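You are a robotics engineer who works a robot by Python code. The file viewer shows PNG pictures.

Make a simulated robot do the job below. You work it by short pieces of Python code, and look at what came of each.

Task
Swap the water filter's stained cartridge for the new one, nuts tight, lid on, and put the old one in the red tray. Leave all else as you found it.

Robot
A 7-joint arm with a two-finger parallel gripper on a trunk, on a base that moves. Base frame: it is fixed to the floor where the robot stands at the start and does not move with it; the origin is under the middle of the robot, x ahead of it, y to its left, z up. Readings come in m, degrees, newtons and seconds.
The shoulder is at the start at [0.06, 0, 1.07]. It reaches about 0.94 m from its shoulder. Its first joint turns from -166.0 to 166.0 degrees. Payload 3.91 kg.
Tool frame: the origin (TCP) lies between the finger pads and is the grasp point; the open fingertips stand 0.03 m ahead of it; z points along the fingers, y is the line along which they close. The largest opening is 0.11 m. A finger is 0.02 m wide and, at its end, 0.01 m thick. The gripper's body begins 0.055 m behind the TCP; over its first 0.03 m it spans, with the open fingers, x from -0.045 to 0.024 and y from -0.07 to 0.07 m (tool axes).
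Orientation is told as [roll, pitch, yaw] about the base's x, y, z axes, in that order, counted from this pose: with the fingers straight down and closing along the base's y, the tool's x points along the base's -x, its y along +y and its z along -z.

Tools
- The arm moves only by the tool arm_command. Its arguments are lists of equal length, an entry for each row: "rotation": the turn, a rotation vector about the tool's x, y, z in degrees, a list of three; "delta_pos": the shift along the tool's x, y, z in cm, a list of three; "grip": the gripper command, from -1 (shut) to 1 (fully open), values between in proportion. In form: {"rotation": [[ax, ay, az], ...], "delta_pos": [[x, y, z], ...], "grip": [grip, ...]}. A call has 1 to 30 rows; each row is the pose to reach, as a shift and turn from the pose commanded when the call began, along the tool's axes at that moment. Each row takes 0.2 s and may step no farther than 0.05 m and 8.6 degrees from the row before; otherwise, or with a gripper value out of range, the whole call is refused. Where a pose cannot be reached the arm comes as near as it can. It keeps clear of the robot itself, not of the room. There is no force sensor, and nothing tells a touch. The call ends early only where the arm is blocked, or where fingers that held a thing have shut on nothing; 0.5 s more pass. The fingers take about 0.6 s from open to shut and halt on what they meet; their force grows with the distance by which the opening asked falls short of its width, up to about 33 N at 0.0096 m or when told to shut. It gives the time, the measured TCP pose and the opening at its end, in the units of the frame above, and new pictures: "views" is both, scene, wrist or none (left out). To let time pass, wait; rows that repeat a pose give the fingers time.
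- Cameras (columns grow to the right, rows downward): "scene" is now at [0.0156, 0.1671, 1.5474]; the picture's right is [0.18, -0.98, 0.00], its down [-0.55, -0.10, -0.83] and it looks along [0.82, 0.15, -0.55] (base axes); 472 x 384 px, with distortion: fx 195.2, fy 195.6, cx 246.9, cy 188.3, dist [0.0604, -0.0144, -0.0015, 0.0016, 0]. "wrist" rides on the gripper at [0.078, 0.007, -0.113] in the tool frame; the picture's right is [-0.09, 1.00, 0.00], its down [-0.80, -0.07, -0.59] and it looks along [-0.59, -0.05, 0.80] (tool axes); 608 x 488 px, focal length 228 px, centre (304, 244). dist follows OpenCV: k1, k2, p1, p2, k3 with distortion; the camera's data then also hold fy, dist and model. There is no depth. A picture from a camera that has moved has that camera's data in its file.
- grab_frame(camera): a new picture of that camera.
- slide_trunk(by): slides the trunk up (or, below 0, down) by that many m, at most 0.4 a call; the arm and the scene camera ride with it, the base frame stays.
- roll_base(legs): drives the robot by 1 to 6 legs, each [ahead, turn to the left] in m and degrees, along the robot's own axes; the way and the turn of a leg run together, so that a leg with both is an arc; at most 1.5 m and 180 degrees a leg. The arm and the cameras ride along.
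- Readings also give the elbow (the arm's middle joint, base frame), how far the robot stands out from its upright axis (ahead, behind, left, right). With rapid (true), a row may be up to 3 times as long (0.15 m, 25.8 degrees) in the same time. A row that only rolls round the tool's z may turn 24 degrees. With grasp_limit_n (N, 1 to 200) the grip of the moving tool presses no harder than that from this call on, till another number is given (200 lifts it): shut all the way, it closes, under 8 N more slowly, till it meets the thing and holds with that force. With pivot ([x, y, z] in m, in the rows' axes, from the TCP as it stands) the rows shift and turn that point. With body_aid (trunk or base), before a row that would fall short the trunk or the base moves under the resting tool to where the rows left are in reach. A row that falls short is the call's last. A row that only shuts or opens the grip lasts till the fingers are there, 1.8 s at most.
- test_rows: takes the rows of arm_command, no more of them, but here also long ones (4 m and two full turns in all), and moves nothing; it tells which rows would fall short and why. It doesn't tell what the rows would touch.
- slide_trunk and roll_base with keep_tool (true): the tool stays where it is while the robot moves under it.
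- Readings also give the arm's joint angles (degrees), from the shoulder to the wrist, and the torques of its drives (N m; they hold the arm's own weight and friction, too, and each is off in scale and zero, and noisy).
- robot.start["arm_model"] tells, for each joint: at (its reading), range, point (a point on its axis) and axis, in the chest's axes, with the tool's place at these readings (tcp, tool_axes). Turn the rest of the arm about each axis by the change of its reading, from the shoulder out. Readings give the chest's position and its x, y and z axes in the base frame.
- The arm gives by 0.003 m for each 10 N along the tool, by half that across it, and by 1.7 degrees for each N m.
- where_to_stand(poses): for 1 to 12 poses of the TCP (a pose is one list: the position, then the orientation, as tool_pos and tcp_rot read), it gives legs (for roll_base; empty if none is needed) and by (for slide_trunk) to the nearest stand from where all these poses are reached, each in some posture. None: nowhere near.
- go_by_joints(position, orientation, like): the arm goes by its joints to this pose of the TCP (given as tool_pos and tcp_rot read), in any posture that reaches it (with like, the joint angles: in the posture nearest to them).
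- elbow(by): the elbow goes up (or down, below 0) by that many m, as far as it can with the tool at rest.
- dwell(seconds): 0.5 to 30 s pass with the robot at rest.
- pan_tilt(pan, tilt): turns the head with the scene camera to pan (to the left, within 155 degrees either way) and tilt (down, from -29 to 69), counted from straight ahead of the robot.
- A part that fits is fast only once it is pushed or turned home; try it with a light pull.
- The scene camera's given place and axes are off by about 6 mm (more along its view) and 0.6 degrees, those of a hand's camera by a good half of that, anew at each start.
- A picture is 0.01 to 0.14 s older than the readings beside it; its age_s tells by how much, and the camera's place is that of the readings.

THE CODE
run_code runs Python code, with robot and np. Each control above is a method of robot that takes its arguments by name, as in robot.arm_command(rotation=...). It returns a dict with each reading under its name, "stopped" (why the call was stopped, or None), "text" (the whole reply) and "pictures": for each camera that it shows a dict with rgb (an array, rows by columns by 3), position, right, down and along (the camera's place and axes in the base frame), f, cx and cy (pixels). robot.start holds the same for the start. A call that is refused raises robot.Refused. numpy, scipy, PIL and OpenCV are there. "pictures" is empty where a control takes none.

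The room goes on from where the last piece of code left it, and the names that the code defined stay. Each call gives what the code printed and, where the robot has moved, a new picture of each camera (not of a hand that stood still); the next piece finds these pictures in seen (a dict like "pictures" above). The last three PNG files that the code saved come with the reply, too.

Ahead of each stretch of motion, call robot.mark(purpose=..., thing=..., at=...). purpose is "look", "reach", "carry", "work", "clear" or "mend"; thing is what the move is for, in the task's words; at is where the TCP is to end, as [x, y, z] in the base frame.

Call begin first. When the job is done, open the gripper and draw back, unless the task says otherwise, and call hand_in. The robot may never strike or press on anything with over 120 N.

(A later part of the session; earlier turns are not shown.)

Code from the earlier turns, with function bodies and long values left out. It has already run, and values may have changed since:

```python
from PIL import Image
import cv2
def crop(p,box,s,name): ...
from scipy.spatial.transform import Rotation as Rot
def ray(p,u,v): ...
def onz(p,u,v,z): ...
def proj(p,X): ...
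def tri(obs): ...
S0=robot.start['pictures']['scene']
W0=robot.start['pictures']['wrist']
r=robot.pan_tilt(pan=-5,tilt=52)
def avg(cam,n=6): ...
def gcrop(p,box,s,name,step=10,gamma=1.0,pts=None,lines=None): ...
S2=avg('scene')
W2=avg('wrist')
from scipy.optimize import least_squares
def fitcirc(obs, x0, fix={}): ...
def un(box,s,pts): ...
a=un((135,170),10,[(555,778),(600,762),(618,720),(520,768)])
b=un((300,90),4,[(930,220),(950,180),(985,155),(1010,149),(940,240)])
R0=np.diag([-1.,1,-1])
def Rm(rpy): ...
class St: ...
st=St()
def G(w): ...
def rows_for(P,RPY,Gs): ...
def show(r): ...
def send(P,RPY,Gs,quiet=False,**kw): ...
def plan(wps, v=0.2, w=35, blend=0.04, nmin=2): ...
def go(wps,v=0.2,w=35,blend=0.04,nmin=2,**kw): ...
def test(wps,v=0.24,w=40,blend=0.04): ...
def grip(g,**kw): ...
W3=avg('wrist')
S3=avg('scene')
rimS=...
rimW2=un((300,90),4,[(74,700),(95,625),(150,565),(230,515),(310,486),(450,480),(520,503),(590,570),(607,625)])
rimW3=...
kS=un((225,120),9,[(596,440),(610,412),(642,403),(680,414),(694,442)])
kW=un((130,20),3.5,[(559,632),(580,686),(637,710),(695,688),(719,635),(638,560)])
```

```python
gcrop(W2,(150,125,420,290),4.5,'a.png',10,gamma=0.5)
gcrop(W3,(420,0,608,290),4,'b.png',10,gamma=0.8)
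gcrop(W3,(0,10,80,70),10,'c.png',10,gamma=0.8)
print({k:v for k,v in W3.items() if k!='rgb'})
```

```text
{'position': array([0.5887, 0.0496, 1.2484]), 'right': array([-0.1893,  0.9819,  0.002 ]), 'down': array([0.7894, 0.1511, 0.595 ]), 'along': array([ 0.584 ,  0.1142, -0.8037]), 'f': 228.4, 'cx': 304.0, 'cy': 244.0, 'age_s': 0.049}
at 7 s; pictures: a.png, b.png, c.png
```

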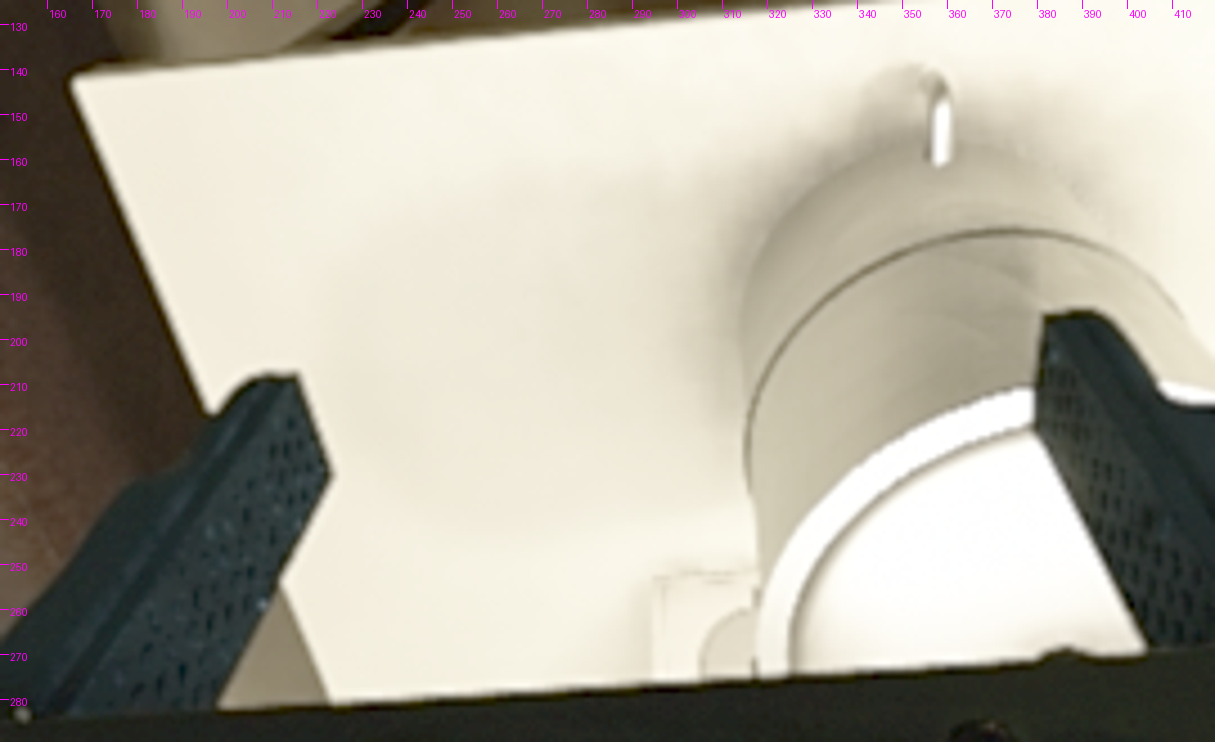

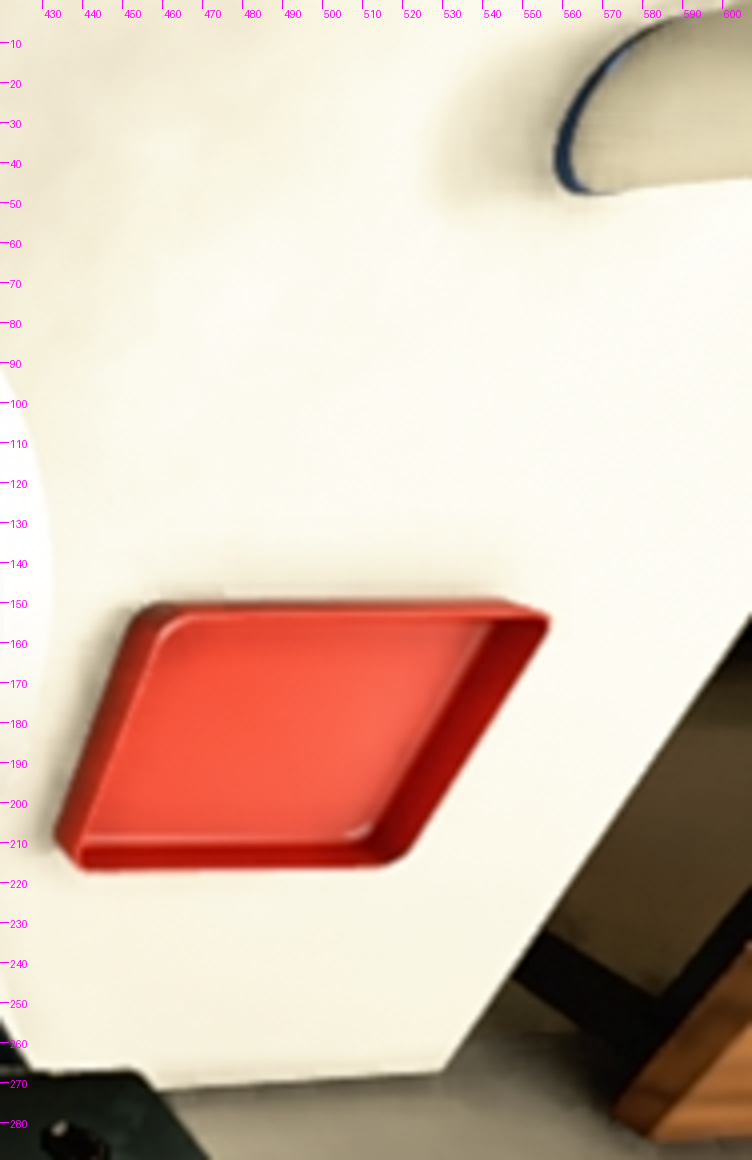

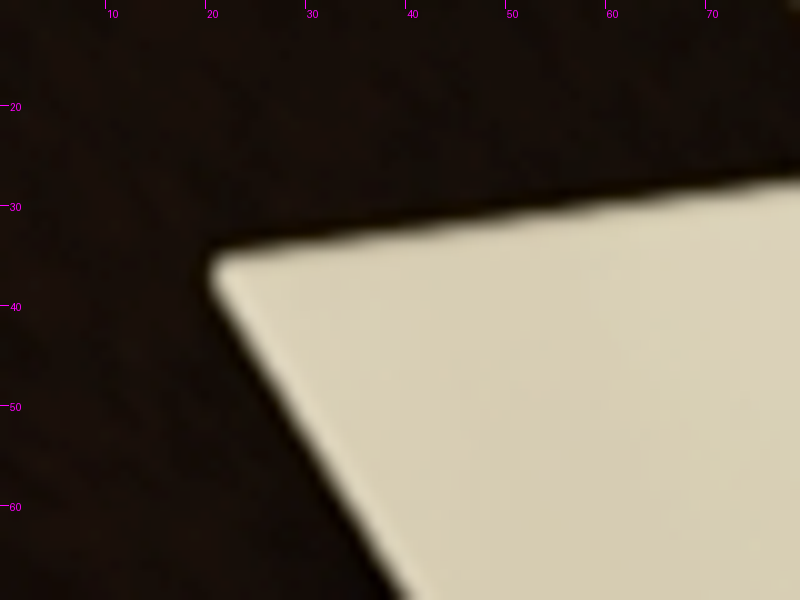

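```python
def camR(p): 
    M=np.stack([p['right'],p['down'],p['along']],1);U,_,V=np.linalg.svd(M);return U@V
def corr(p,d):
    q=dict(p);R=camR(p);q['position']=p['position']+R@d[:3];R=R@Rot.from_rotvec(d[3:6]).as_matrix()
    q['right'],q['down'],q['along']=R.T;return q
def proj(p,X):
    X=np.atleast_2d(X)-p['position'];z=X@p['along'];x=X@p['right']/z;y=X@p['down']/z
    if 'dist' in p:
        k1,k2,p1,p2,k3=p['dist'];r2=x*x+y*y;k=1+k1*r2+k2*r2*r2
        x,y=x*k+2*p1*x*y+p2*(r2+2*x*x),y*k+p1*(r2+2*y*y)+2*p2*x*y
    return np.stack([p['cx']+p['f']*x,p['cy']+p.get('fy',p['f'])*y],1)
def rays(p,pts):
    pts=np.array(pts,float).reshape(-1,2)
    if 'dist' in p:
        K=np.array([[p['f'],0,p['cx']],[0,p['fy'],p['cy']],[0,0,1]]);n=cv2.undistortPoints(pts[:,None],K,np.array(p['dist']))[:,0]
    else: n=(pts-[p['cx'],p['cy']])/p['f']
    return p['along']+n[:,:1]*p['right']+n[:,1:]*p['down']
def circres(p,pts,c):
    d=rays(p,pts);X=p['position']+d*((c[2]-p['position'][2])/d[:,2:])
    a=np.arctan2(X[:,1]-c[1],X[:,0]-c[0])
    f=lambda a:proj(p,np.stack([c[0]+c[3]*np.cos(a),c[1]+c[3]*np.sin(a),c[2]+0*a],1))
    q=f(a);t=f(a+1e-3)-q;t/=np.linalg.norm(t,axis=1)[:,None];e=np.array(pts)-q
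    return t[:,0]*e[:,1]-t[:,1]*e[:,0]
def cpts(c,n=90):
    a=np.linspace(0,2*np.pi,n,endpoint=False);return np.stack([c[0]+c[3]*np.cos(a),c[1]+c[3]*np.sin(a),c[2]+0*a],1)
def intool(p,pos,rpy):
    R=Rm(rpy);return R.T@(p['position']-np.array(pos)),R.T@camR(p)
L=[intool(W0,robot.start['tool_pos'],robot.start['tcp_rot']),intool(W2,r['tool_pos'],r['tcp_rot']),intool(W3,st.r['tool_pos'],st.r['tcp_rot'])]
for l in L: print(l[0],l[1].T.ravel())
Rt=Rot.from_matrix([l[1] for l in L]).mean().as_matrix()
WT=dict(position=np.mean([l[0] for l in L],0),right=Rt[:,0],down=Rt[:,1],along=Rt[:,2],f=228.4,cx=304.,cy=244.)
pics=dict(S0=S0,W0=W0,S2=S2,W2=W2,W3=W3)
fing=[(0.1099,[(215.6,207.3),(223,230),(381.3,194.7),(379,219.3)]),(0.0815,[(235.8,205.9),(242.2,228.6),(360,196.3),(358.9,221)])]
PO={'FR':[('W2',165.2,141.5),('W3',19.7,35),('W0',244.5,257.5),('S0',406,281),('S2',391.5,240.5)],
    'BL':[('S2',167.7,161),('W2',518.7,289),('W3',530.3,267),('S0',174,205.5)],
    'new':[('S2',185.6,232.4),('W2',585.3,149.3),('S0',188.8,269.4)]}
P0={'FR':[.63,-.41,.735],'BL':[.92,.82,.735],'new':[.444,.484,.836]}
CO={'rim':[('S2',rimS),('W2',rimW2),('W3',rimW3)],'knob':[('S2',kS),('W3',kW)],
    'seam':[('S2',un((225,120),9,[(347,690),(380,765),(480,858),(620,888),(740,856),(798,778)])),('W2',un((300,90),4,[(64,540),(85,465),(160,388),(300,344),(390,365),(445,410)]))],
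    'nb':[('S2',un((135,170),10,[(555,778),(600,762),(618,720),(520,768)])),('W2',un((300,90),4,[(930,220),(950,180),(985,155),(1010,149),(940,240)])),('W3',un((420,0),4,[(555,155),(565,188),(575,95),(620,42),(660,18)]))]}
C0={'rim':[.675,.075,1.03,.114],'knob':[.675,.075,1.065,.02],'seam':[.675,.075,.89,.113],'nb':[.444,.484,.736,.026]}
def BA(extra=None,verbose=True):
    x0={'W':np.zeros(6),'S':np.zeros(6),'fg':np.array([.01,.03,0])}
    for k in pics:x0['n'+k]=np.zeros(6)
    for k in PO:x0[k]=np.array(P0[k],float)
    for k in CO:x0[k]=np.array(C0[k],float)
    ks=list(x0);ix=np.cumsum([0]+[len(x0[k]) for k in ks])
    unp=lambda v:{k:v[ix[i]:ix[i+1]] for i,k in enumerate(ks)}
    def res(v,rep=False):
        x=unp(v);o={}
        Q={k:corr(corr(p,x['n'+k]),x[k[0]]) for k,p in pics.items()}
        o['pW']=x['W']/np.r_[.003,.003,.004,[np.radians(.35)]*3];o['pS']=x['S']/np.r_[.005,.005,.008,[np.radians(.6)]*3]
        for k in pics:o['n'+k]=x['n'+k]/(np.r_[[.0005]*3,[np.radians(.08)]*3]*(3 if k[1:]=='0' else 1))
        hx,z,e=x['fg'];o['pf']=(x['fg']-[.01,.03,0])/[.002,.001,.001]
        T=corr(WT,x['W'])
        o['fing']=np.concatenate([(proj(T,[[hx,-w/2-e,z],[-hx,-w/2-e,z],[hx,w/2+e,z],[-hx,w/2+e,z]])-pts).ravel()/.5 for w,pts in fing])
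        for k in PO:o[k]=np.concatenate([(proj(Q[n],x[k])[0]-[u,v_])/.6 for n,u,v_ in PO[k]])
        for k in CO:o[k]=np.concatenate([circres(Q[n],pts,x[k])/.6*min(1,np.sqrt(12/len(pts))) for n,pts in CO[k]])
        if extra:o['extra']=np.concatenate([np.atleast_1d(e) for e in extra(x)])
        if rep:return o
        return np.concatenate(list(o.values()))
    s=least_squares(res,np.concatenate([x0[k] for k in ks]),x_scale=.003,loss='soft_l1',f_scale=2)
    x=unp(s.x);sd=unp(np.sqrt(np.diag(np.linalg.pinv(s.jac.T@s.jac))));o=res(s.x,True)
    if verbose:
        for k in ks:
            if k[0]=='n' and k[1] in 'WS':continue
            print(k,x[k],'sd',sd[k], 'rms %.2f'%np.sqrt(np.mean(o[k]**2)) if k in o else '')
        print('fing rms',np.sqrt(np.mean(o['fing']**2)),'extra',o.get('extra'))
    return x
ex=lambda x:[(x['rim'][:2]-x['knob'][:2])/.0005,(x['rim'][:2]-x['seam'][:2])/.001,(x['FR'][2]-x['BL'][2])/.0005,(x['FR'][2]-x['nb'][2])/.001,(x['nb'][:2]-x['new'][:2])/.0005]
X=BA(ex)
```

```text
[ 0.0772  0.0058 -0.1142] [-0.0896  0.996  -0.0025 -0.8009 -0.0736 -0.5942 -0.592  -0.0512  0.8043]
[ 0.0771  0.0066 -0.1145] [-0.0874  0.9962 -0.0019 -0.8006 -0.0714 -0.5949 -0.5927 -0.0505  0.8038]
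[ 0.0766  0.0065 -0.1137] [-0.0869  0.9962  0.0018 -0.8026 -0.0689 -0.5925 -0.5901 -0.053   0.8056]
W [ 0.0046 -0.0021  0.0028 -0.0002 -0.0017 -0.0046] sd [0.0005 0.0008 0.0021 0.0032 0.0026 0.0021] 
S [-0.0043 -0.0022  0.0006 -0.0064  0.0089 -0.0029] sd [0.0032 0.0034 0.0038 0.0044 0.0043 0.0032] 
fg [0.0093 0.0298 0.0012] sd [0.0002 0.001  0.0006] 
FR [ 0.6253 -0.4156  0.7383] sd [0.0022 0.0028 0.0036] rms 0.53
BL [0.9099 0.8036 0.7383] sd [0.0042 0.0064 0.0036] rms 0.30
new [0.4414 0.4776 0.8363] sd [0.0021 0.0033 0.0036] rms 0.21
rim [0.6709 0.0768 1.0297 0.1132] sd [0.0014 0.0007 0.0023 0.0006] rms 0.93
knob [0.6708 0.0773 1.0698 0.0194] sd [0.0014 0.0007 0.0025 0.0003] rms 0.42
seam [0.6706 0.0761 0.8932 0.1119] sd [0.0016 0.0011 0.0038 0.001 ] rms 0.52
nb [0.4415 0.4775 0.7384 0.0267] sd [0.0021 0.0033 0.0036 0.0007] rms 0.46
fing rms 0.530588565065732 extra [ 0.2778 -1.0591  0.323   0.6376  0.0316 -0.0736  0.1167 -0.0816]
at 7 s; pictures: none, as the robot has not moved
```

```python
go([([0.671,0.077,1.115],16,G(0.065)),([0.671,0.077,1.082],16,G(0.065))],v=0.1,blend=0.015)
W4=avg('wrist',3)
grip(-1)
W5=avg('wrist',3)
gcrop(W4,(130,0,490,300),3,'a.png',20,gamma=0.6)
gcrop(W5,(130,0,490,300),3,'b.png',20,gamma=0.6)
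```

```text
t 8.3 pos [0.6709, 0.0768, 1.0824] rot [0.3, -0.2, 15.8] w 0.0649 stop None 
  q [-11.7, 20.4, -27.6, 114.4, 13.0, 48.1, -23.0] tau [0.39, -14.98, -1.31, -7.51, -0.06, -0.12, 0.04] err mm [-0.1 -0.2  0.4]
t 9.2 pos [0.6709, 0.0769, 1.0821] rot [0.3, -0.2, 15.8] w 0.039 stop None 
  q [-11.7, 20.5, -27.6, 114.4, 13.0, 48.0, -23.0] tau [0.34, -14.73, -1.09, -7.52, 0.0, -0.06, 0.04] err mm [-0.1 -0.1  0.1]
at 9 s; pictures: scene, wrist, a.png, b.png
```

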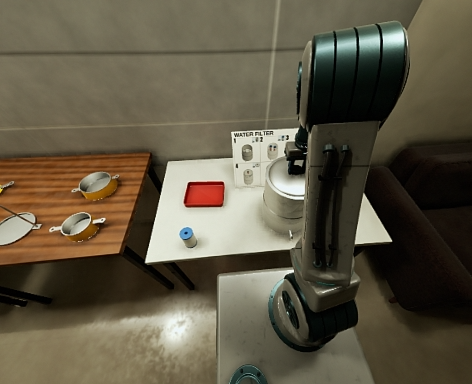

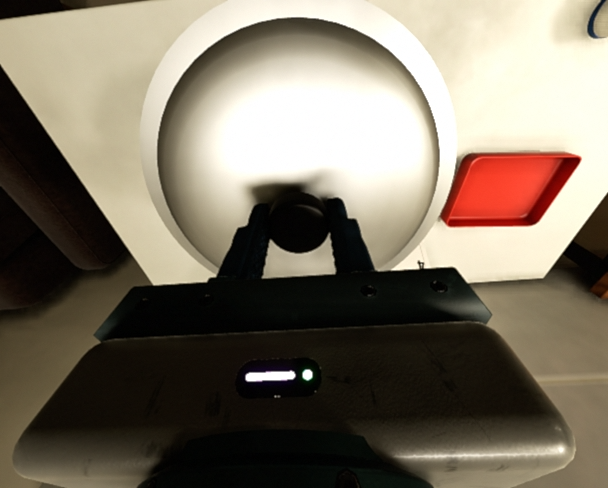

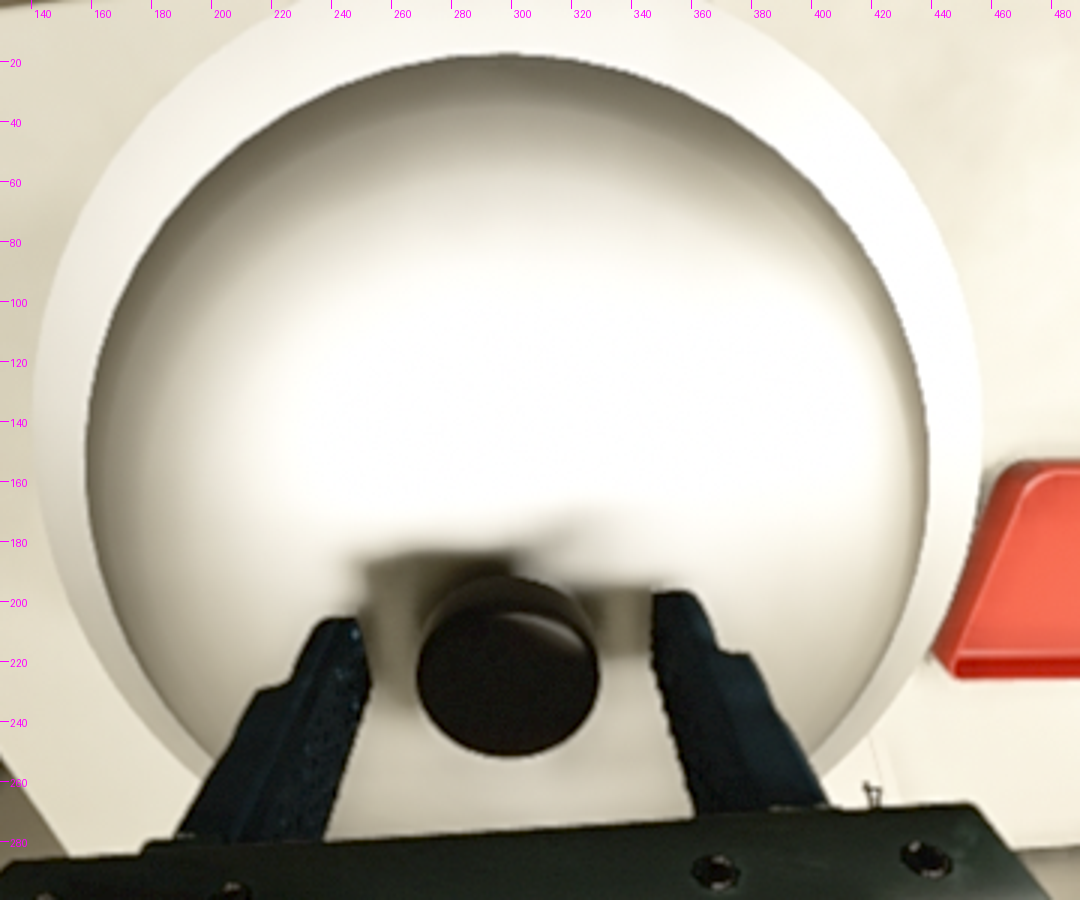

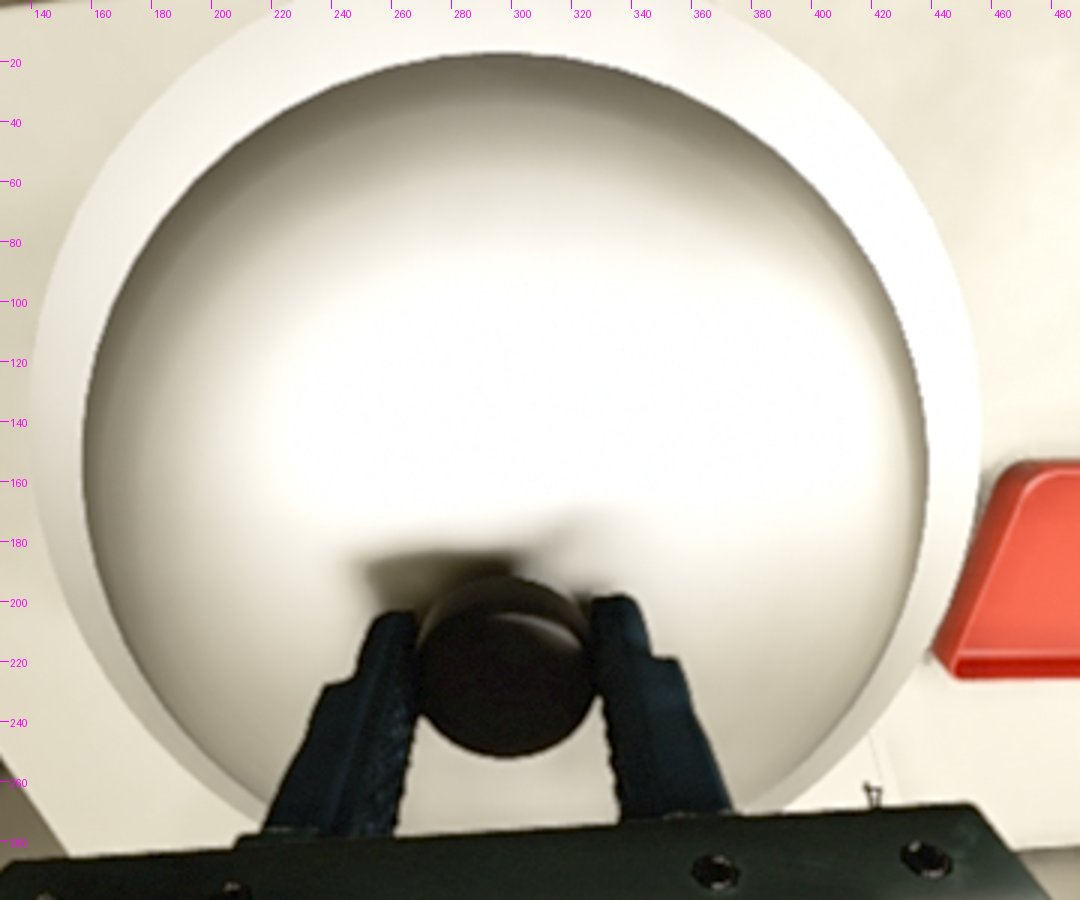

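```python
robot.mark(purpose="carry",thing="lid",at=[0.746,-0.198,0.80])
go([([0.671,0.077,1.135],16,None)],v=0.08)
W6=avg('wrist',3);S6=avg('scene',3)
gcrop(S6,(240,120,340,240),8,'a.png',10,gamma=0.8)
```

```text
t 10.8 pos [0.6725, 0.0771, 1.1353] rot [0.2, -0.2, 15.9] w 0.039 stop None 
  q [-13.0, 15.9, -28.7, 110.5, 9.4, 55.7, -20.0] tau [1.01, -14.08, -1.18, -9.09, -0.01, 0.0, -0.02] err mm [1.5 0.1 0.3]
at 11 s; pictures: scene, wrist, a.png
```

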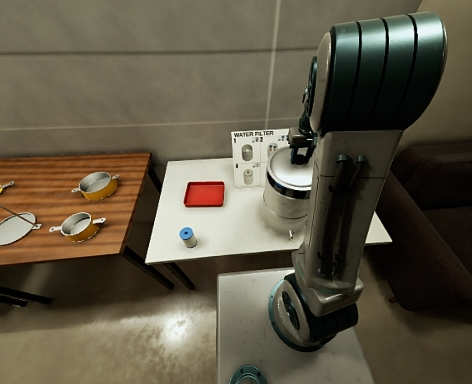

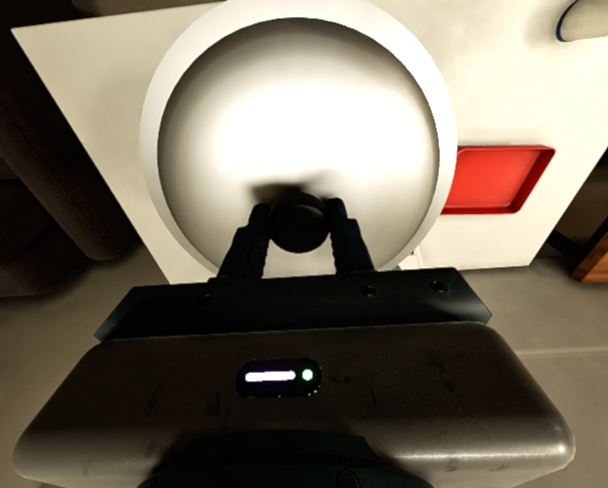

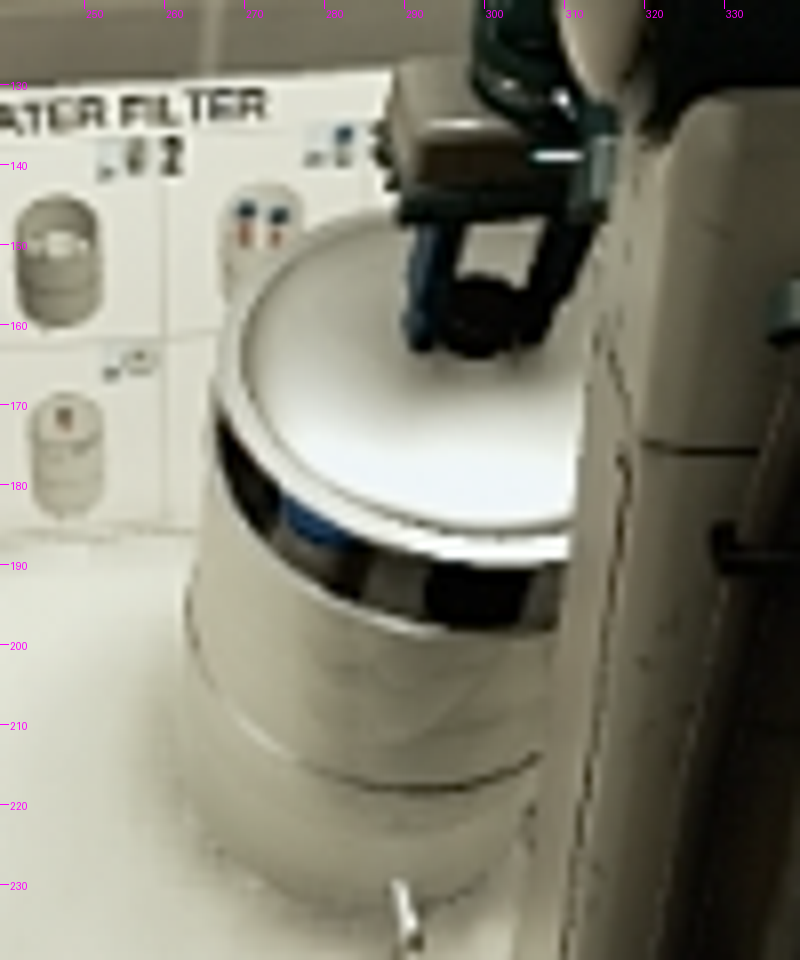

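```python
go([([0.746,-0.198,1.135],16,None),([0.746,-0.198,0.825],16,None)],v=0.22,blend=0.06)
W7=avg('wrist',4);S7=avg('scene',8)
gcrop(S7,(240,120,340,240),8,'a.png',10,gamma=0.7)
```

```text
t 14.8 pos [0.7451, -0.1966, 0.8243] rot [0.1, 0.0, 16.0] w 0.039 stop None 
  q [27.5, 62.1, -20.0, 88.2, 31.4, 35.4, -63.5] tau [0.84, -26.32, -2.52, -5.99, -0.03, -0.12, 0.0] err mm [-0.9  1.4 -0.7]
at 15 s; pictures: scene, wrist, a.png
```

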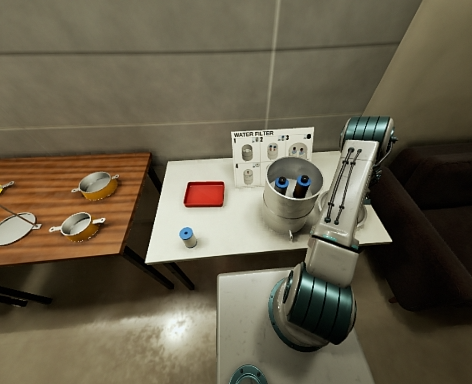

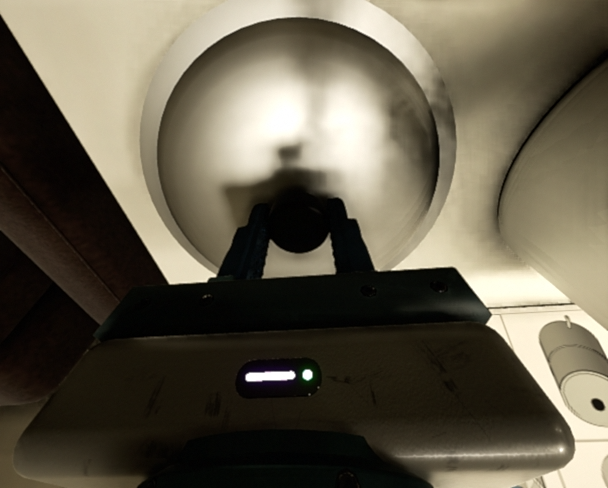

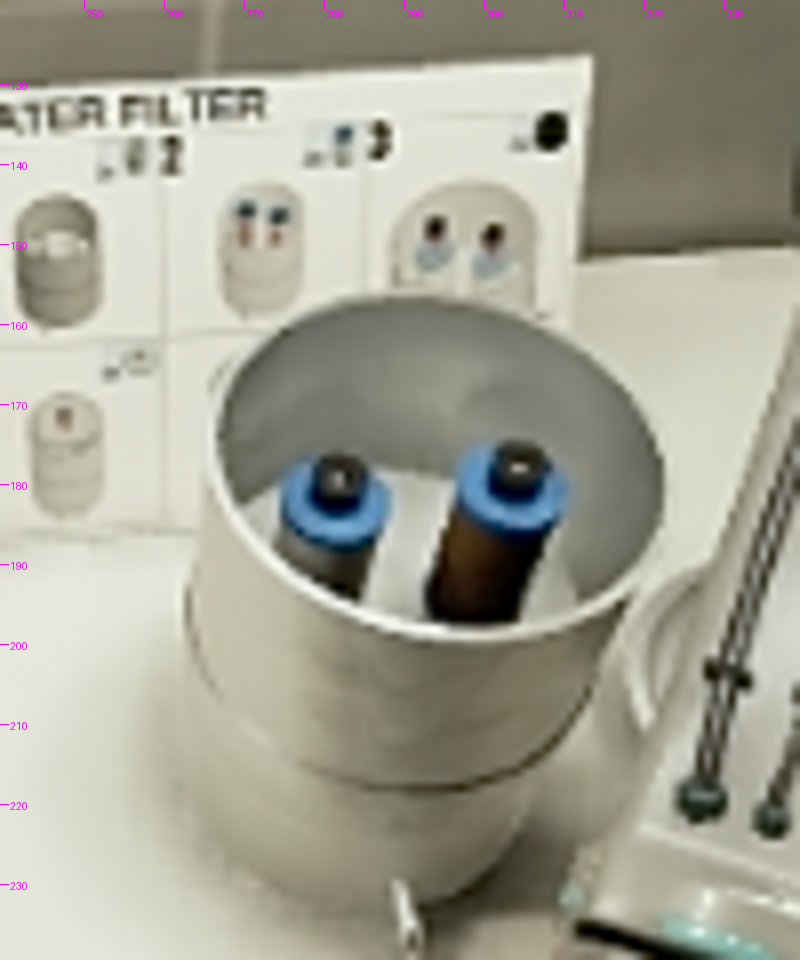

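```python
AM=robot.start['arm_model']
def fk(r):
    q=np.radians(np.array(r['joint angles'])-AM['at']);R=np.eye(3);t=np.zeros(3);ax=[];pt=[]
    for i in range(7):
        a=R@np.array(AM['axis'][i]);a/=np.linalg.norm(a);p=R@np.array(AM['point'][i])+t;ax.append(a);pt.append(p)
        Q=Rot.from_rotvec(a*q[i]).as_matrix();R=Q@R;t=Q@(t-p)+p
    tcp=R@np.array(AM['tcp'])+t;C=np.array(r['chest axes']).T
    J=np.array([np.r_[C@np.cross(a,tcp-p),C@a] for a,p in zip(ax,pt)])
    return C@tcp+r['chest position'],J
def force(r,r0):
    J=fk(r)[1][:,:3];d=np.array(r['joint torques'])-np.array(r0['joint torques']);w=1/np.array([.5,.8,.4,.4,.08,.08,.05])
    return -np.linalg.lstsq(J*w[:,None],d*w,rcond=None)[0]
def lower(zs,thr=4):
    r0=st.r
    for z in zs:
        r=send([[st.p[0],st.p[1],z]],[st.rpy],[st.g],quiet=True)
        F=force(r,r0);print(round(z,4),r['tool_pos'],r['tcp_rot'],r['width'],r['joint torques'],F.round(1))
        if F[2]>thr: return True
    return False
go([([0.746,-0.198,0.810],16,None)],v=0.06)
lower(np.arange(0.806,0.785,-0.004),3.5)
```

```text
t 15.6 pos [0.7449, -0.1967, 0.8101] rot [0.1, 0.0, 16.0] w 0.039 stop None 
  q [28.0, 63.7, -19.3, 87.5, 31.6, 34.3, -63.7] tau [1.03, -25.74, -2.52, -5.95, 0.03, -0.11, -0.01] err mm [-1.1  1.3  0.1]
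0.806 [0.7451, -0.1985, 0.806] [0.1, 0.0, 16.0] 0.039 [0.82, -26.58, -2.65, -5.92, -0.03, -0.08, 0.02] [ 0.3 -0.  -1.3]
0.802 [0.7461, -0.1964, 0.8012] [0.1, 0.1, 16.0] 0.039 [0.97, -26.34, -2.75, -6.2, 0.0, -0.14, 0.01] [-0.   0.2 -1.1]
0.798 [0.7447, -0.1976, 0.8013] [0.3, -0.1, 16.0] 0.039 [0.51, -23.18, -2.54, -5.59, -0.07, -0.39, 0.07] [-0.8  1.   4.8]
at 17 s; pictures: scene, wrist
```

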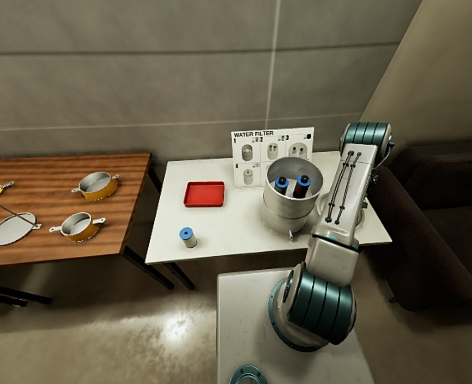

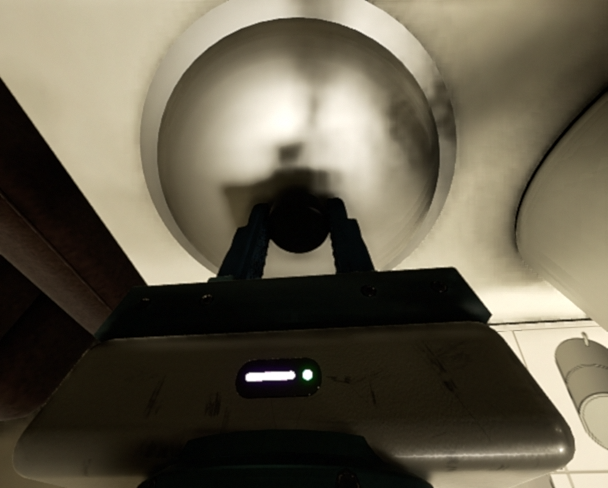

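```python
LID=np.array([0.7455,-0.1975,0.8015])
robot.mark(purpose="clear",thing="lid",at=[0.735,-0.17,1.11])
grip(G(0.065))
W8=avg('wrist',3)
go([([0.746,-0.198,0.95],16,None),([0.735,-0.17,1.11],16,None)],v=0.23,blend=0.06)
W9=avg('wrist',6)
im=Image.fromarray(W9['rgb']).crop((320,190,470,290)).rotate(180).resize((1200,800),Image.BICUBIC);im.save('a.png')
Sc=corr(S7,X['S'])
for z in (0.99,1.0,1.01,1.02,1.03): print(z,onz(Sc,304.6,177.5,z),onz(Sc,303.5,180,z),onz(Sc,282,179,z))
```

```text
t 17.6 pos [0.7458, -0.1963, 0.7975] rot [0.3, -0.1, 16.0] w 0.0648 stop None 
  q [28.5, 65.2, -18.7, 86.5, 31.8, 33.8, -63.8] tau [0.09, -25.24, -2.66, -5.18, -0.03, -0.15, 0.03] err mm [-0.2  1.7 -0.5]
t 20.0 pos [0.735, -0.1698, 1.1115] rot [0.3, -0.1, 15.9] w 0.0648 stop None 
  q [16.9, 33.4, -31.9, 90.3, 19.4, 62.0, -53.7] tau [0.35, -19.76, -2.45, -7.96, -0.06, -0.15, 0.02] err mm [0.  0.2 1.5]
0.99 [0.7038 0.0281 0.99  ] [0.6893 0.0322 0.99  ] [0.6779 0.1181 0.99  ]
1.0 [0.6945 0.0303 1.    ] [0.6803 0.0344 1.    ] [0.6691 0.1189 1.    ]
1.01 [0.6853 0.0326 1.01  ] [0.6713 0.0366 1.01  ] [0.6603 0.1197 1.01  ]
1.02 [0.6761 0.0349 1.02  ] [0.6623 0.0388 1.02  ] [0.6515 0.1205 1.02  ]
1.03 [0.6668 0.0371 1.03  ] [0.6533 0.041  1.03  ] [0.6426 0.1213 1.03  ]
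at 20 s; pictures: scene, wrist, a.png
```

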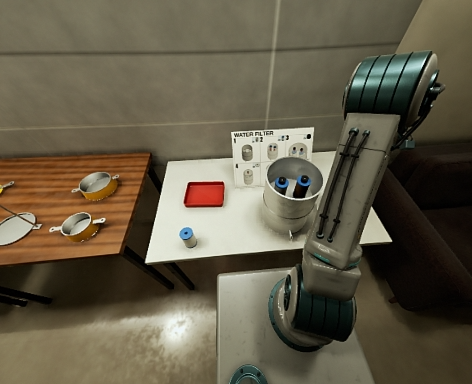

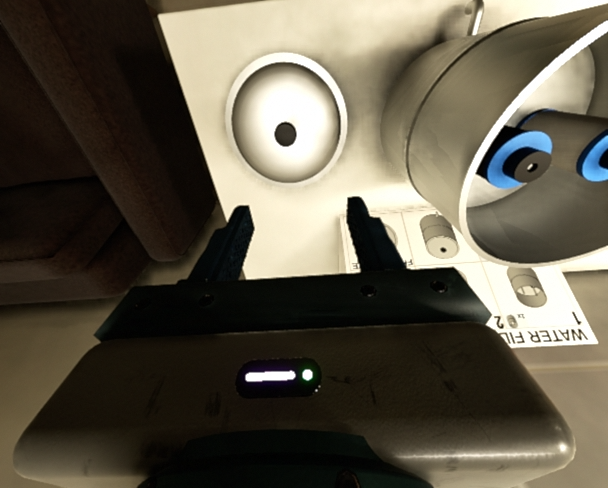

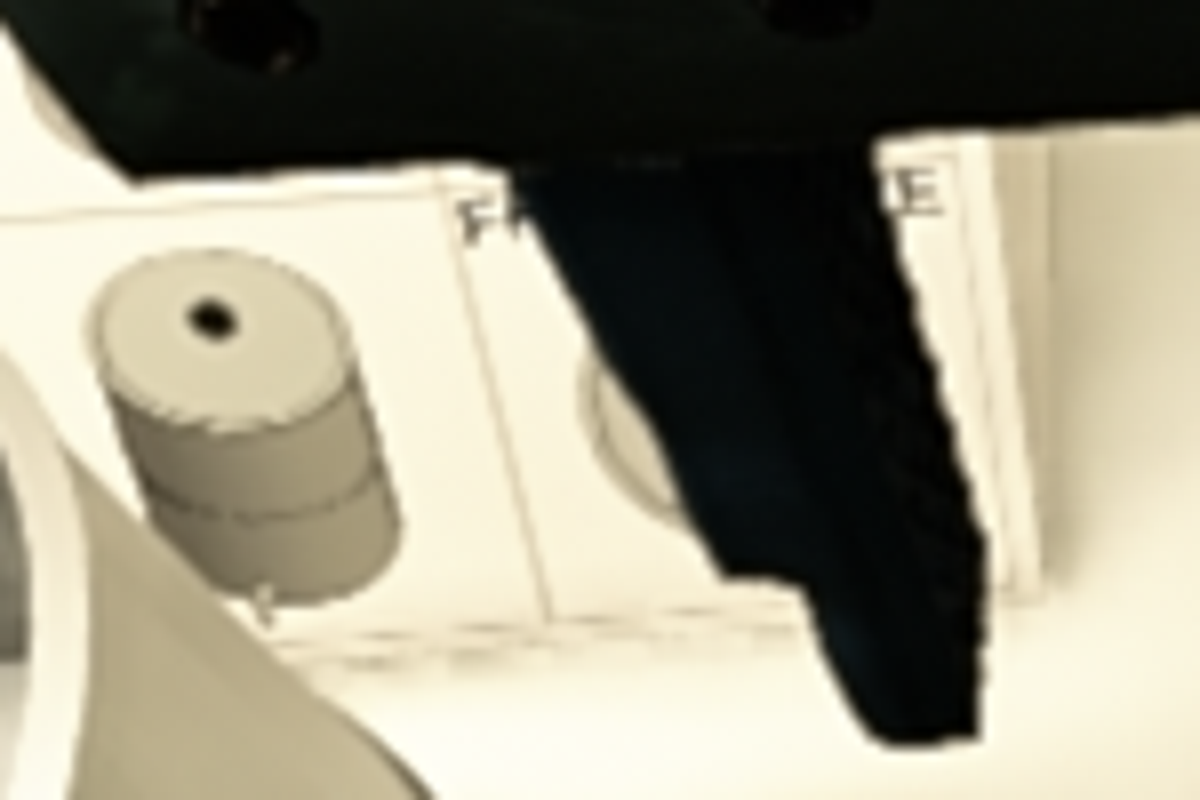

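```python
gcrop(W9,(450,100,608,210),8,'a.png',10,gamma=0.55)
print(tri([(Sc,304.6,177.7),(corr(W9,X['W']),532.5,167)]))
test([([0.678,0.034,1.085],-164,G(0.05))])
def testabs(L):
    print(robot.test_rows(**rows_for([l[0] for l in L],[[0,0,l[1]] for l in L],[0]*len(L)))['text'])
n=[0.678,0.034,1.035]
testabs([([0.7,-0.1,1.1],-44),([0.69,-0.03,1.1],-104),([0.678,0.034,1.085],-164),(n,-164)]+[(n,y) for y in range(-144,190,20)])
```

```text
(array([0.682 , 0.0333, 1.0128]), [array([-0.0217, -0.0662]), array([-0.0852, -0.2923])])
every row is in reach
every row is in reach
at 20 s; pictures: scene, wrist, a.png
```

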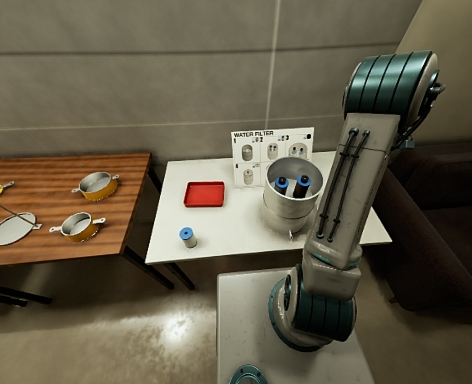

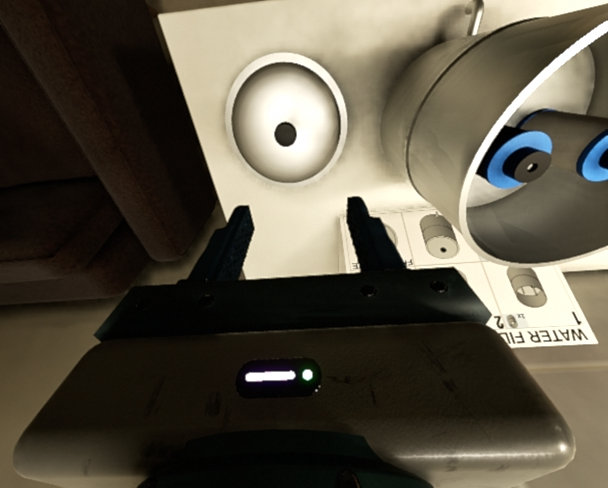

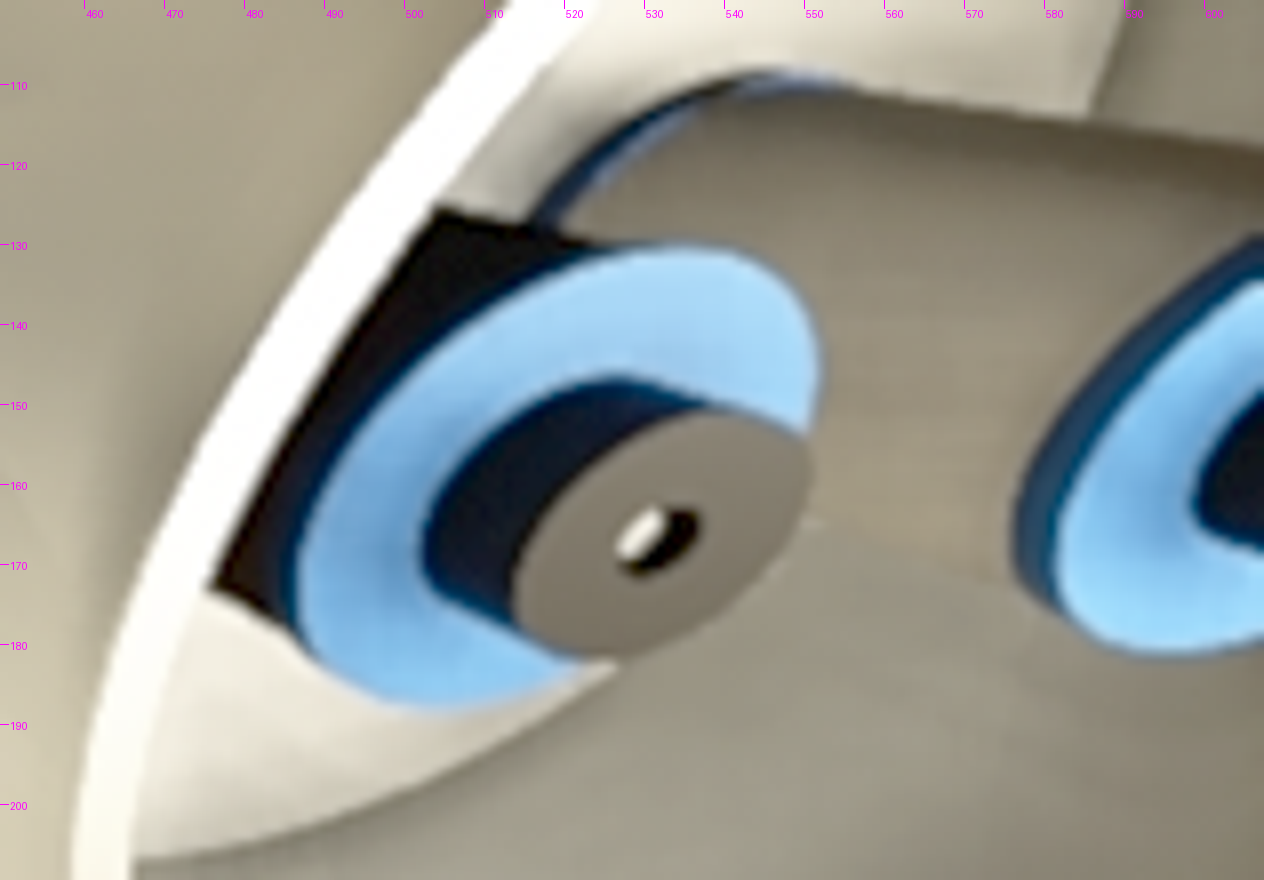

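```python
robot.mark(purpose="reach",thing="nut of the stained cartridge",at=[0.682,0.033,1.03])
go([([0.682,0.033,1.08],-164,G(0.05))],w=42)
W10=avg('wrist',6);r10=st.r
gcrop(W10,(160,110,380,270),6,'a.png',10,gamma=0.6)
```

```text
t 25.1 pos [0.6817, 0.0319, 1.0811] rot [-0.1, 0.1, -163.7] w 0.0501 stop None 
  q [-37.0, 44.1, -75.5, 112.6, 48.7, 64.1, 120.3] tau [0.82, -14.78, -6.16, -5.92, 0.02, -0.08, 0.04] err mm [-0.3 -1.1  1.1]
at 25 s; pictures: scene, wrist, a.png
```

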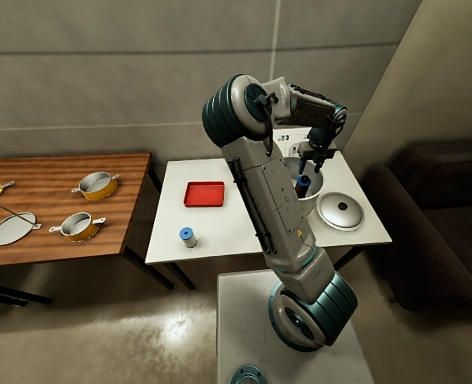

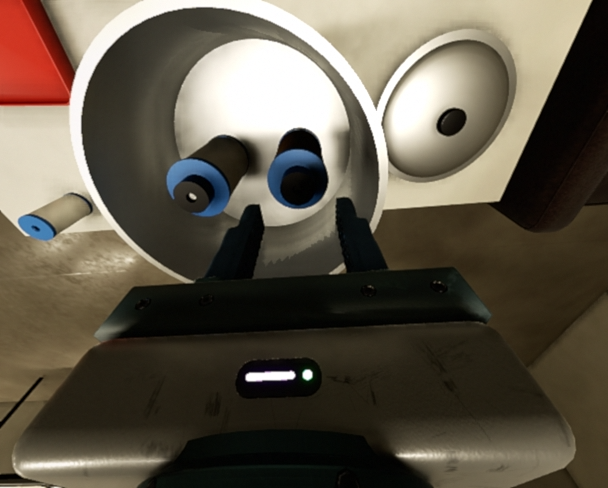

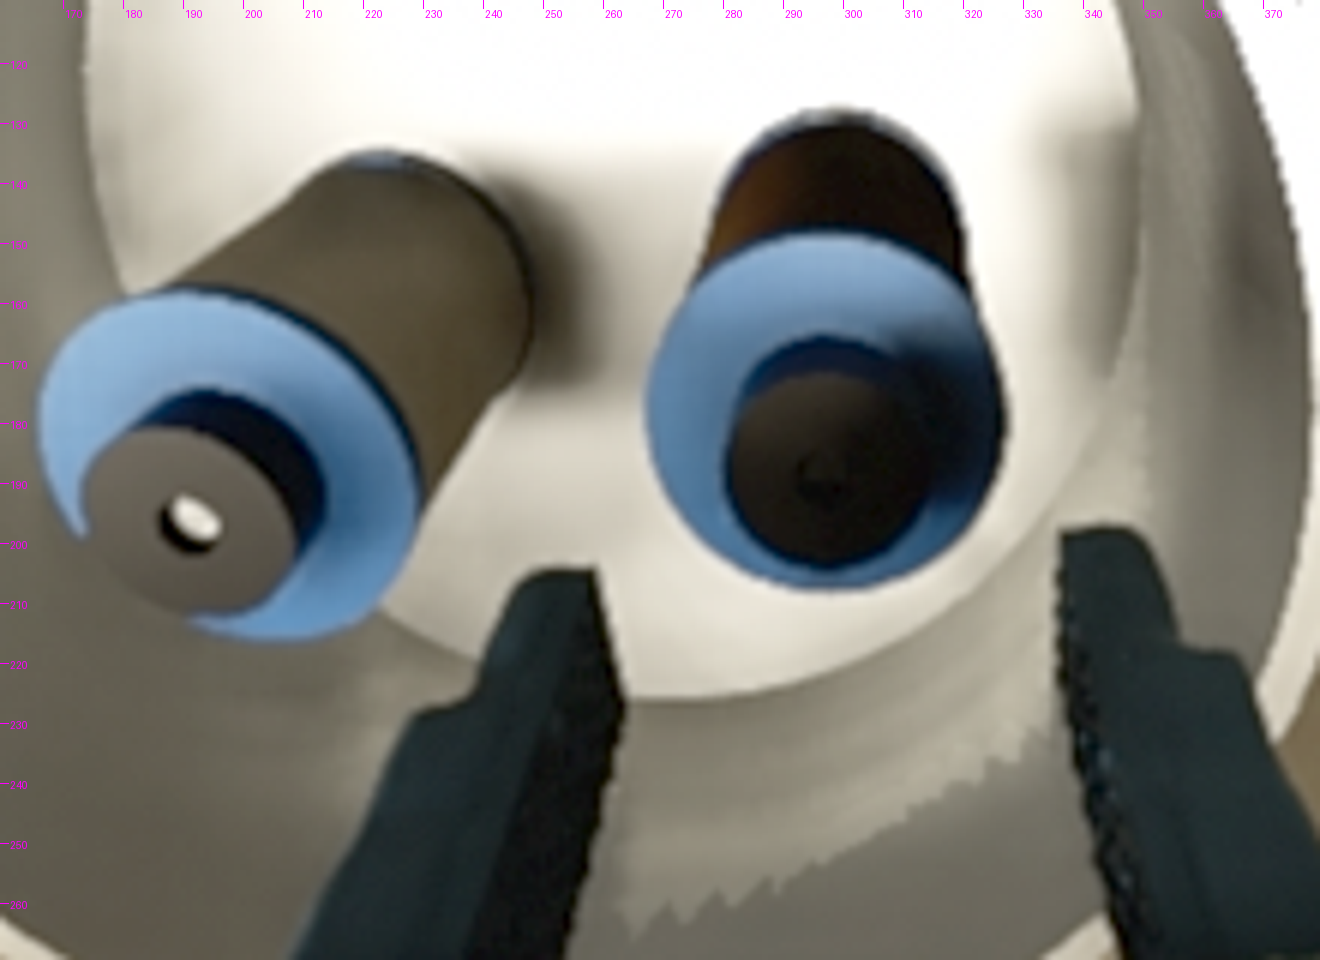

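```python
pics.update(W4=W4,W9=W9,W10=W10,S7=S7)
b9=((450,100),8);b10=((160,110),6);b4=((130,0),3)
fing+= [(0.0501,un(*b10,[(596,566),(626,705),(1059,531),(1060,668)]))]
CO['rim'].append(('W4',un(*b4,[(33,400),(60,245),(130,120),(215,42),(800,52),(880,125),(955,260),(982,420),(65,580),(130,700),(850,735)])))
CO['knob'].append(('W4',un(*b4,[(416,677),(440,730),(508,757),(575,730),(600,675),(508,600)])))
CO['capA']=[('W9',un(*b9,[(297,580),(320,480),(400,372),(500,295),(600,254),(690,243),(780,275),(821,365),(340,676),(440,709),(530,690)])),
            ('W10',un(*b10,[(646,410),(668,320),(740,251),(830,229),(920,256),(1003,420),(975,515),(900,577),(830,591),(740,568),(670,500)]))]
CO['nutA']=[('W9',un(*b9,[(513,595),(540,515),(600,450),(715,407),(790,428),(813,480),(780,560),(700,630),(600,660),(530,638)])),
            ('W10',un(*b10,[(724,470),(750,405),(828,370),(750,535),(828,568),(895,545),(926,500)]))]
CO['nutAb']=[('W9',un(*b9,[(420,555),(445,480),(520,408),(610,373)])),('W10',un(*b10,[(745,385),(780,349),(828,336),(880,350)]))]
CO['capB']=[('W9',un(*b9,[(1056,570),(1080,470),(1150,372),(1240,292),(1090,634),(1170,656),(1250,643)])),
            ('W10',un(*b10,[(38,420),(65,340),(185,290),(290,320),(375,398),(418,505),(390,595),(280,643),(220,636),(60,505)]))]
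CO['nutB']=[('W10',un(*b10,[(82,495),(105,442),(165,423),(240,452),(287,510),(293,565),(262,607),(215,617),(130,590),(92,540)]))]
C0.update(capA=[.682,.033,.996,.027],nutA=[.682,.033,1.013,.014],nutAb=[.682,.033,.996,.014],capB=[.66,.12,.996,.027],nutB=[.66,.12,1.013,.014])
PO['FR'].append(('W9',158.3,13.3));PO['new'].append(('W10',35.3,228))
PO['hA']=[('S7',304.6,177.7),('W9',531.8,167)];P0['hA']=[.682,.033,1.013]
ex2=lambda x:ex(x)+[(x['capA'][:3]-x['nutAb'][:3])/[.001,.001,.0005],(x['nutA'][[0,1,3]]-x['nutAb'][[0,1,3]])/.0002,(x['nutA'][2:]-x['nutB'][2:])/[.001,.0001],(x['capA'][2:]-x['capB'][2:])/.0002,(x['hA']-x['nutA'][:3])/.0005]
X=BA(ex2)
Q=corr(W10,X['W'])
gcrop(W10,(0,0,608,300),2.2,'a.png',20,gamma=0.6,pts=np.concatenate([proj(Q,cpts(X[k],40)) for k in ('capA','nutA','capB','nutB','rim','nb')]))
```

```text
W [ 0.0039 -0.0024  0.0053 -0.0011  0.0023 -0.0042] sd [0.0003 0.0007 0.0012 0.0024 0.0016 0.0017] 
S [-0.0009 -0.002   0.0009 -0.0063  0.0035 -0.0022] sd [0.0029 0.0034 0.0031 0.0043 0.0035 0.003 ] 
fg [0.0091 0.0297 0.0005] sd [0.0001 0.001  0.0002] 
FR [ 0.6267 -0.4114  0.7374] sd [0.0013 0.0018 0.0025] rms 0.56
BL [0.9104 0.8093 0.7374] sd [0.003  0.0043 0.0026] rms 0.27
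new [0.4411 0.4798 0.836 ] sd [0.0014 0.0023 0.0024] rms 0.26
hA [0.6832 0.0339 1.0095] sd [0.0006 0.0007 0.0015] rms 0.10
rim [0.6708 0.0775 1.0288 0.1127] sd [0.0007 0.0005 0.0016 0.0005] rms 1.24
knob [0.6706 0.0776 1.0701 0.0192] sd [0.0009 0.0005 0.0017 0.0002] rms 0.52
seam [0.6705 0.0772 0.8929 0.1115] sd [0.0011 0.0008 0.0033 0.0009] rms 0.47
nb [0.4411 0.4797 0.7376 0.0267] sd [0.0014 0.0023 0.0025 0.0007] rms 0.55
capA [0.6832 0.0342 0.992  0.0275] sd [0.0005 0.0006 0.0015 0.0002] rms 1.07
nutA [0.6832 0.0339 1.0094 0.0144] sd [0.0005 0.0006 0.0014 0.0001] rms 0.83
nutAb [0.6831 0.0339 0.993  0.0141] sd [0.0005 0.0006 0.0015 0.0002] rms 0.51
capB [0.6575 0.1213 0.9921 0.0279] sd [0.0007 0.0008 0.0015 0.0002] rms 0.68
nutB [0.6582 0.1207 1.0099 0.0145] sd [0.0009 0.0009 0.0017 0.0001] rms 0.57
fing rms 0.7453672768746021 extra [ 0.2835 -0.1651  0.3058  0.3299  0.0126 -0.2206 -0.1681 -0.1643  0.07
  0.2926 -1.9417  0.2637 -0.1766  1.6155 -0.4177 -0.5223 -0.5037 -1.5571
  0.1146  0.0034  0.0468]
at 25 s; pictures: a.png
```

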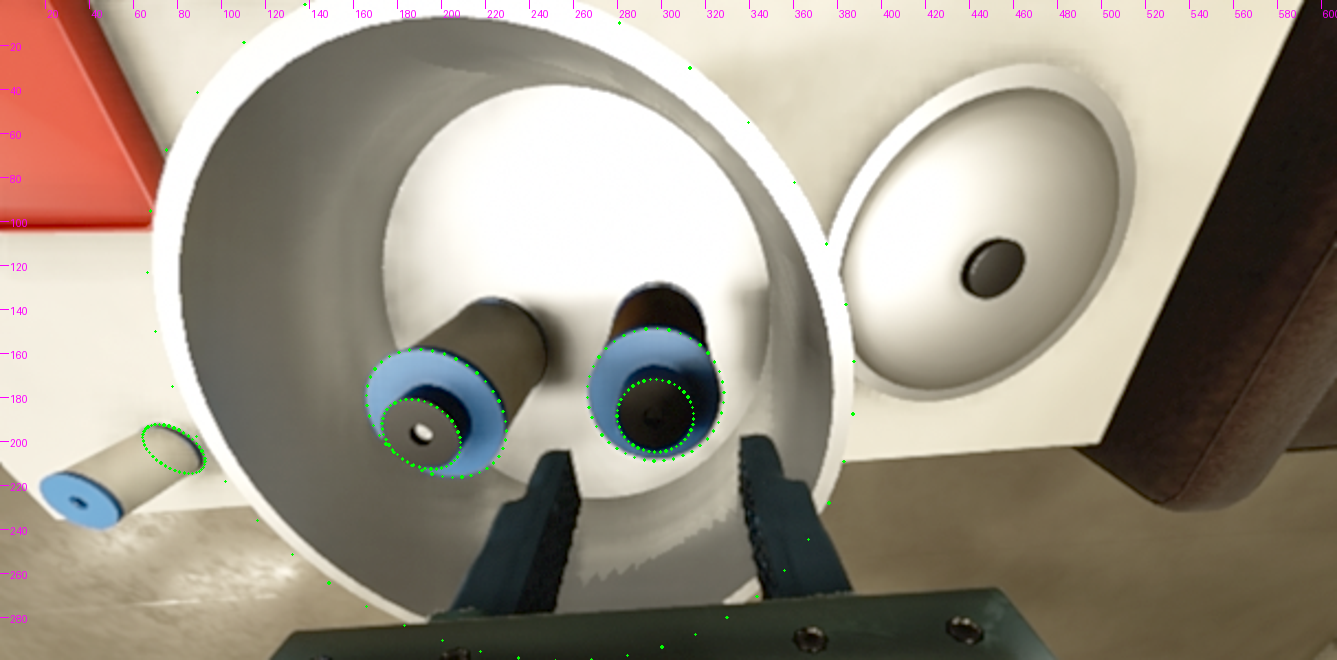

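```python
A=np.array([0.6832,0.0340])
go([([A[0],A[1],1.0265],-194,G(0.045))],v=0.08,w=35)
W11=avg('wrist',6);r11=st.r
Q=corr(W11,X['W'])
gcrop(W11,(220,140,380,270),7,'a.png',10,gamma=0.5,pts=np.concatenate([proj(Q,cpts(X[k],40)) for k in ('capA','nutA')]))
```

```text
t 26.8 pos [0.683, 0.034, 1.0279] rot [0.0, -0.1, 165.9] w 0.047 stop None 
  q [-35.7, 53.1, -74.8, 114.8, 59.4, 63.9, 143.5] tau [0.32, -15.21, -6.0, -4.07, 0.16, -0.23, 0.05] err mm [-0.2  0.   1.4]
at 27 s; pictures: scene, wrist, a.png
```

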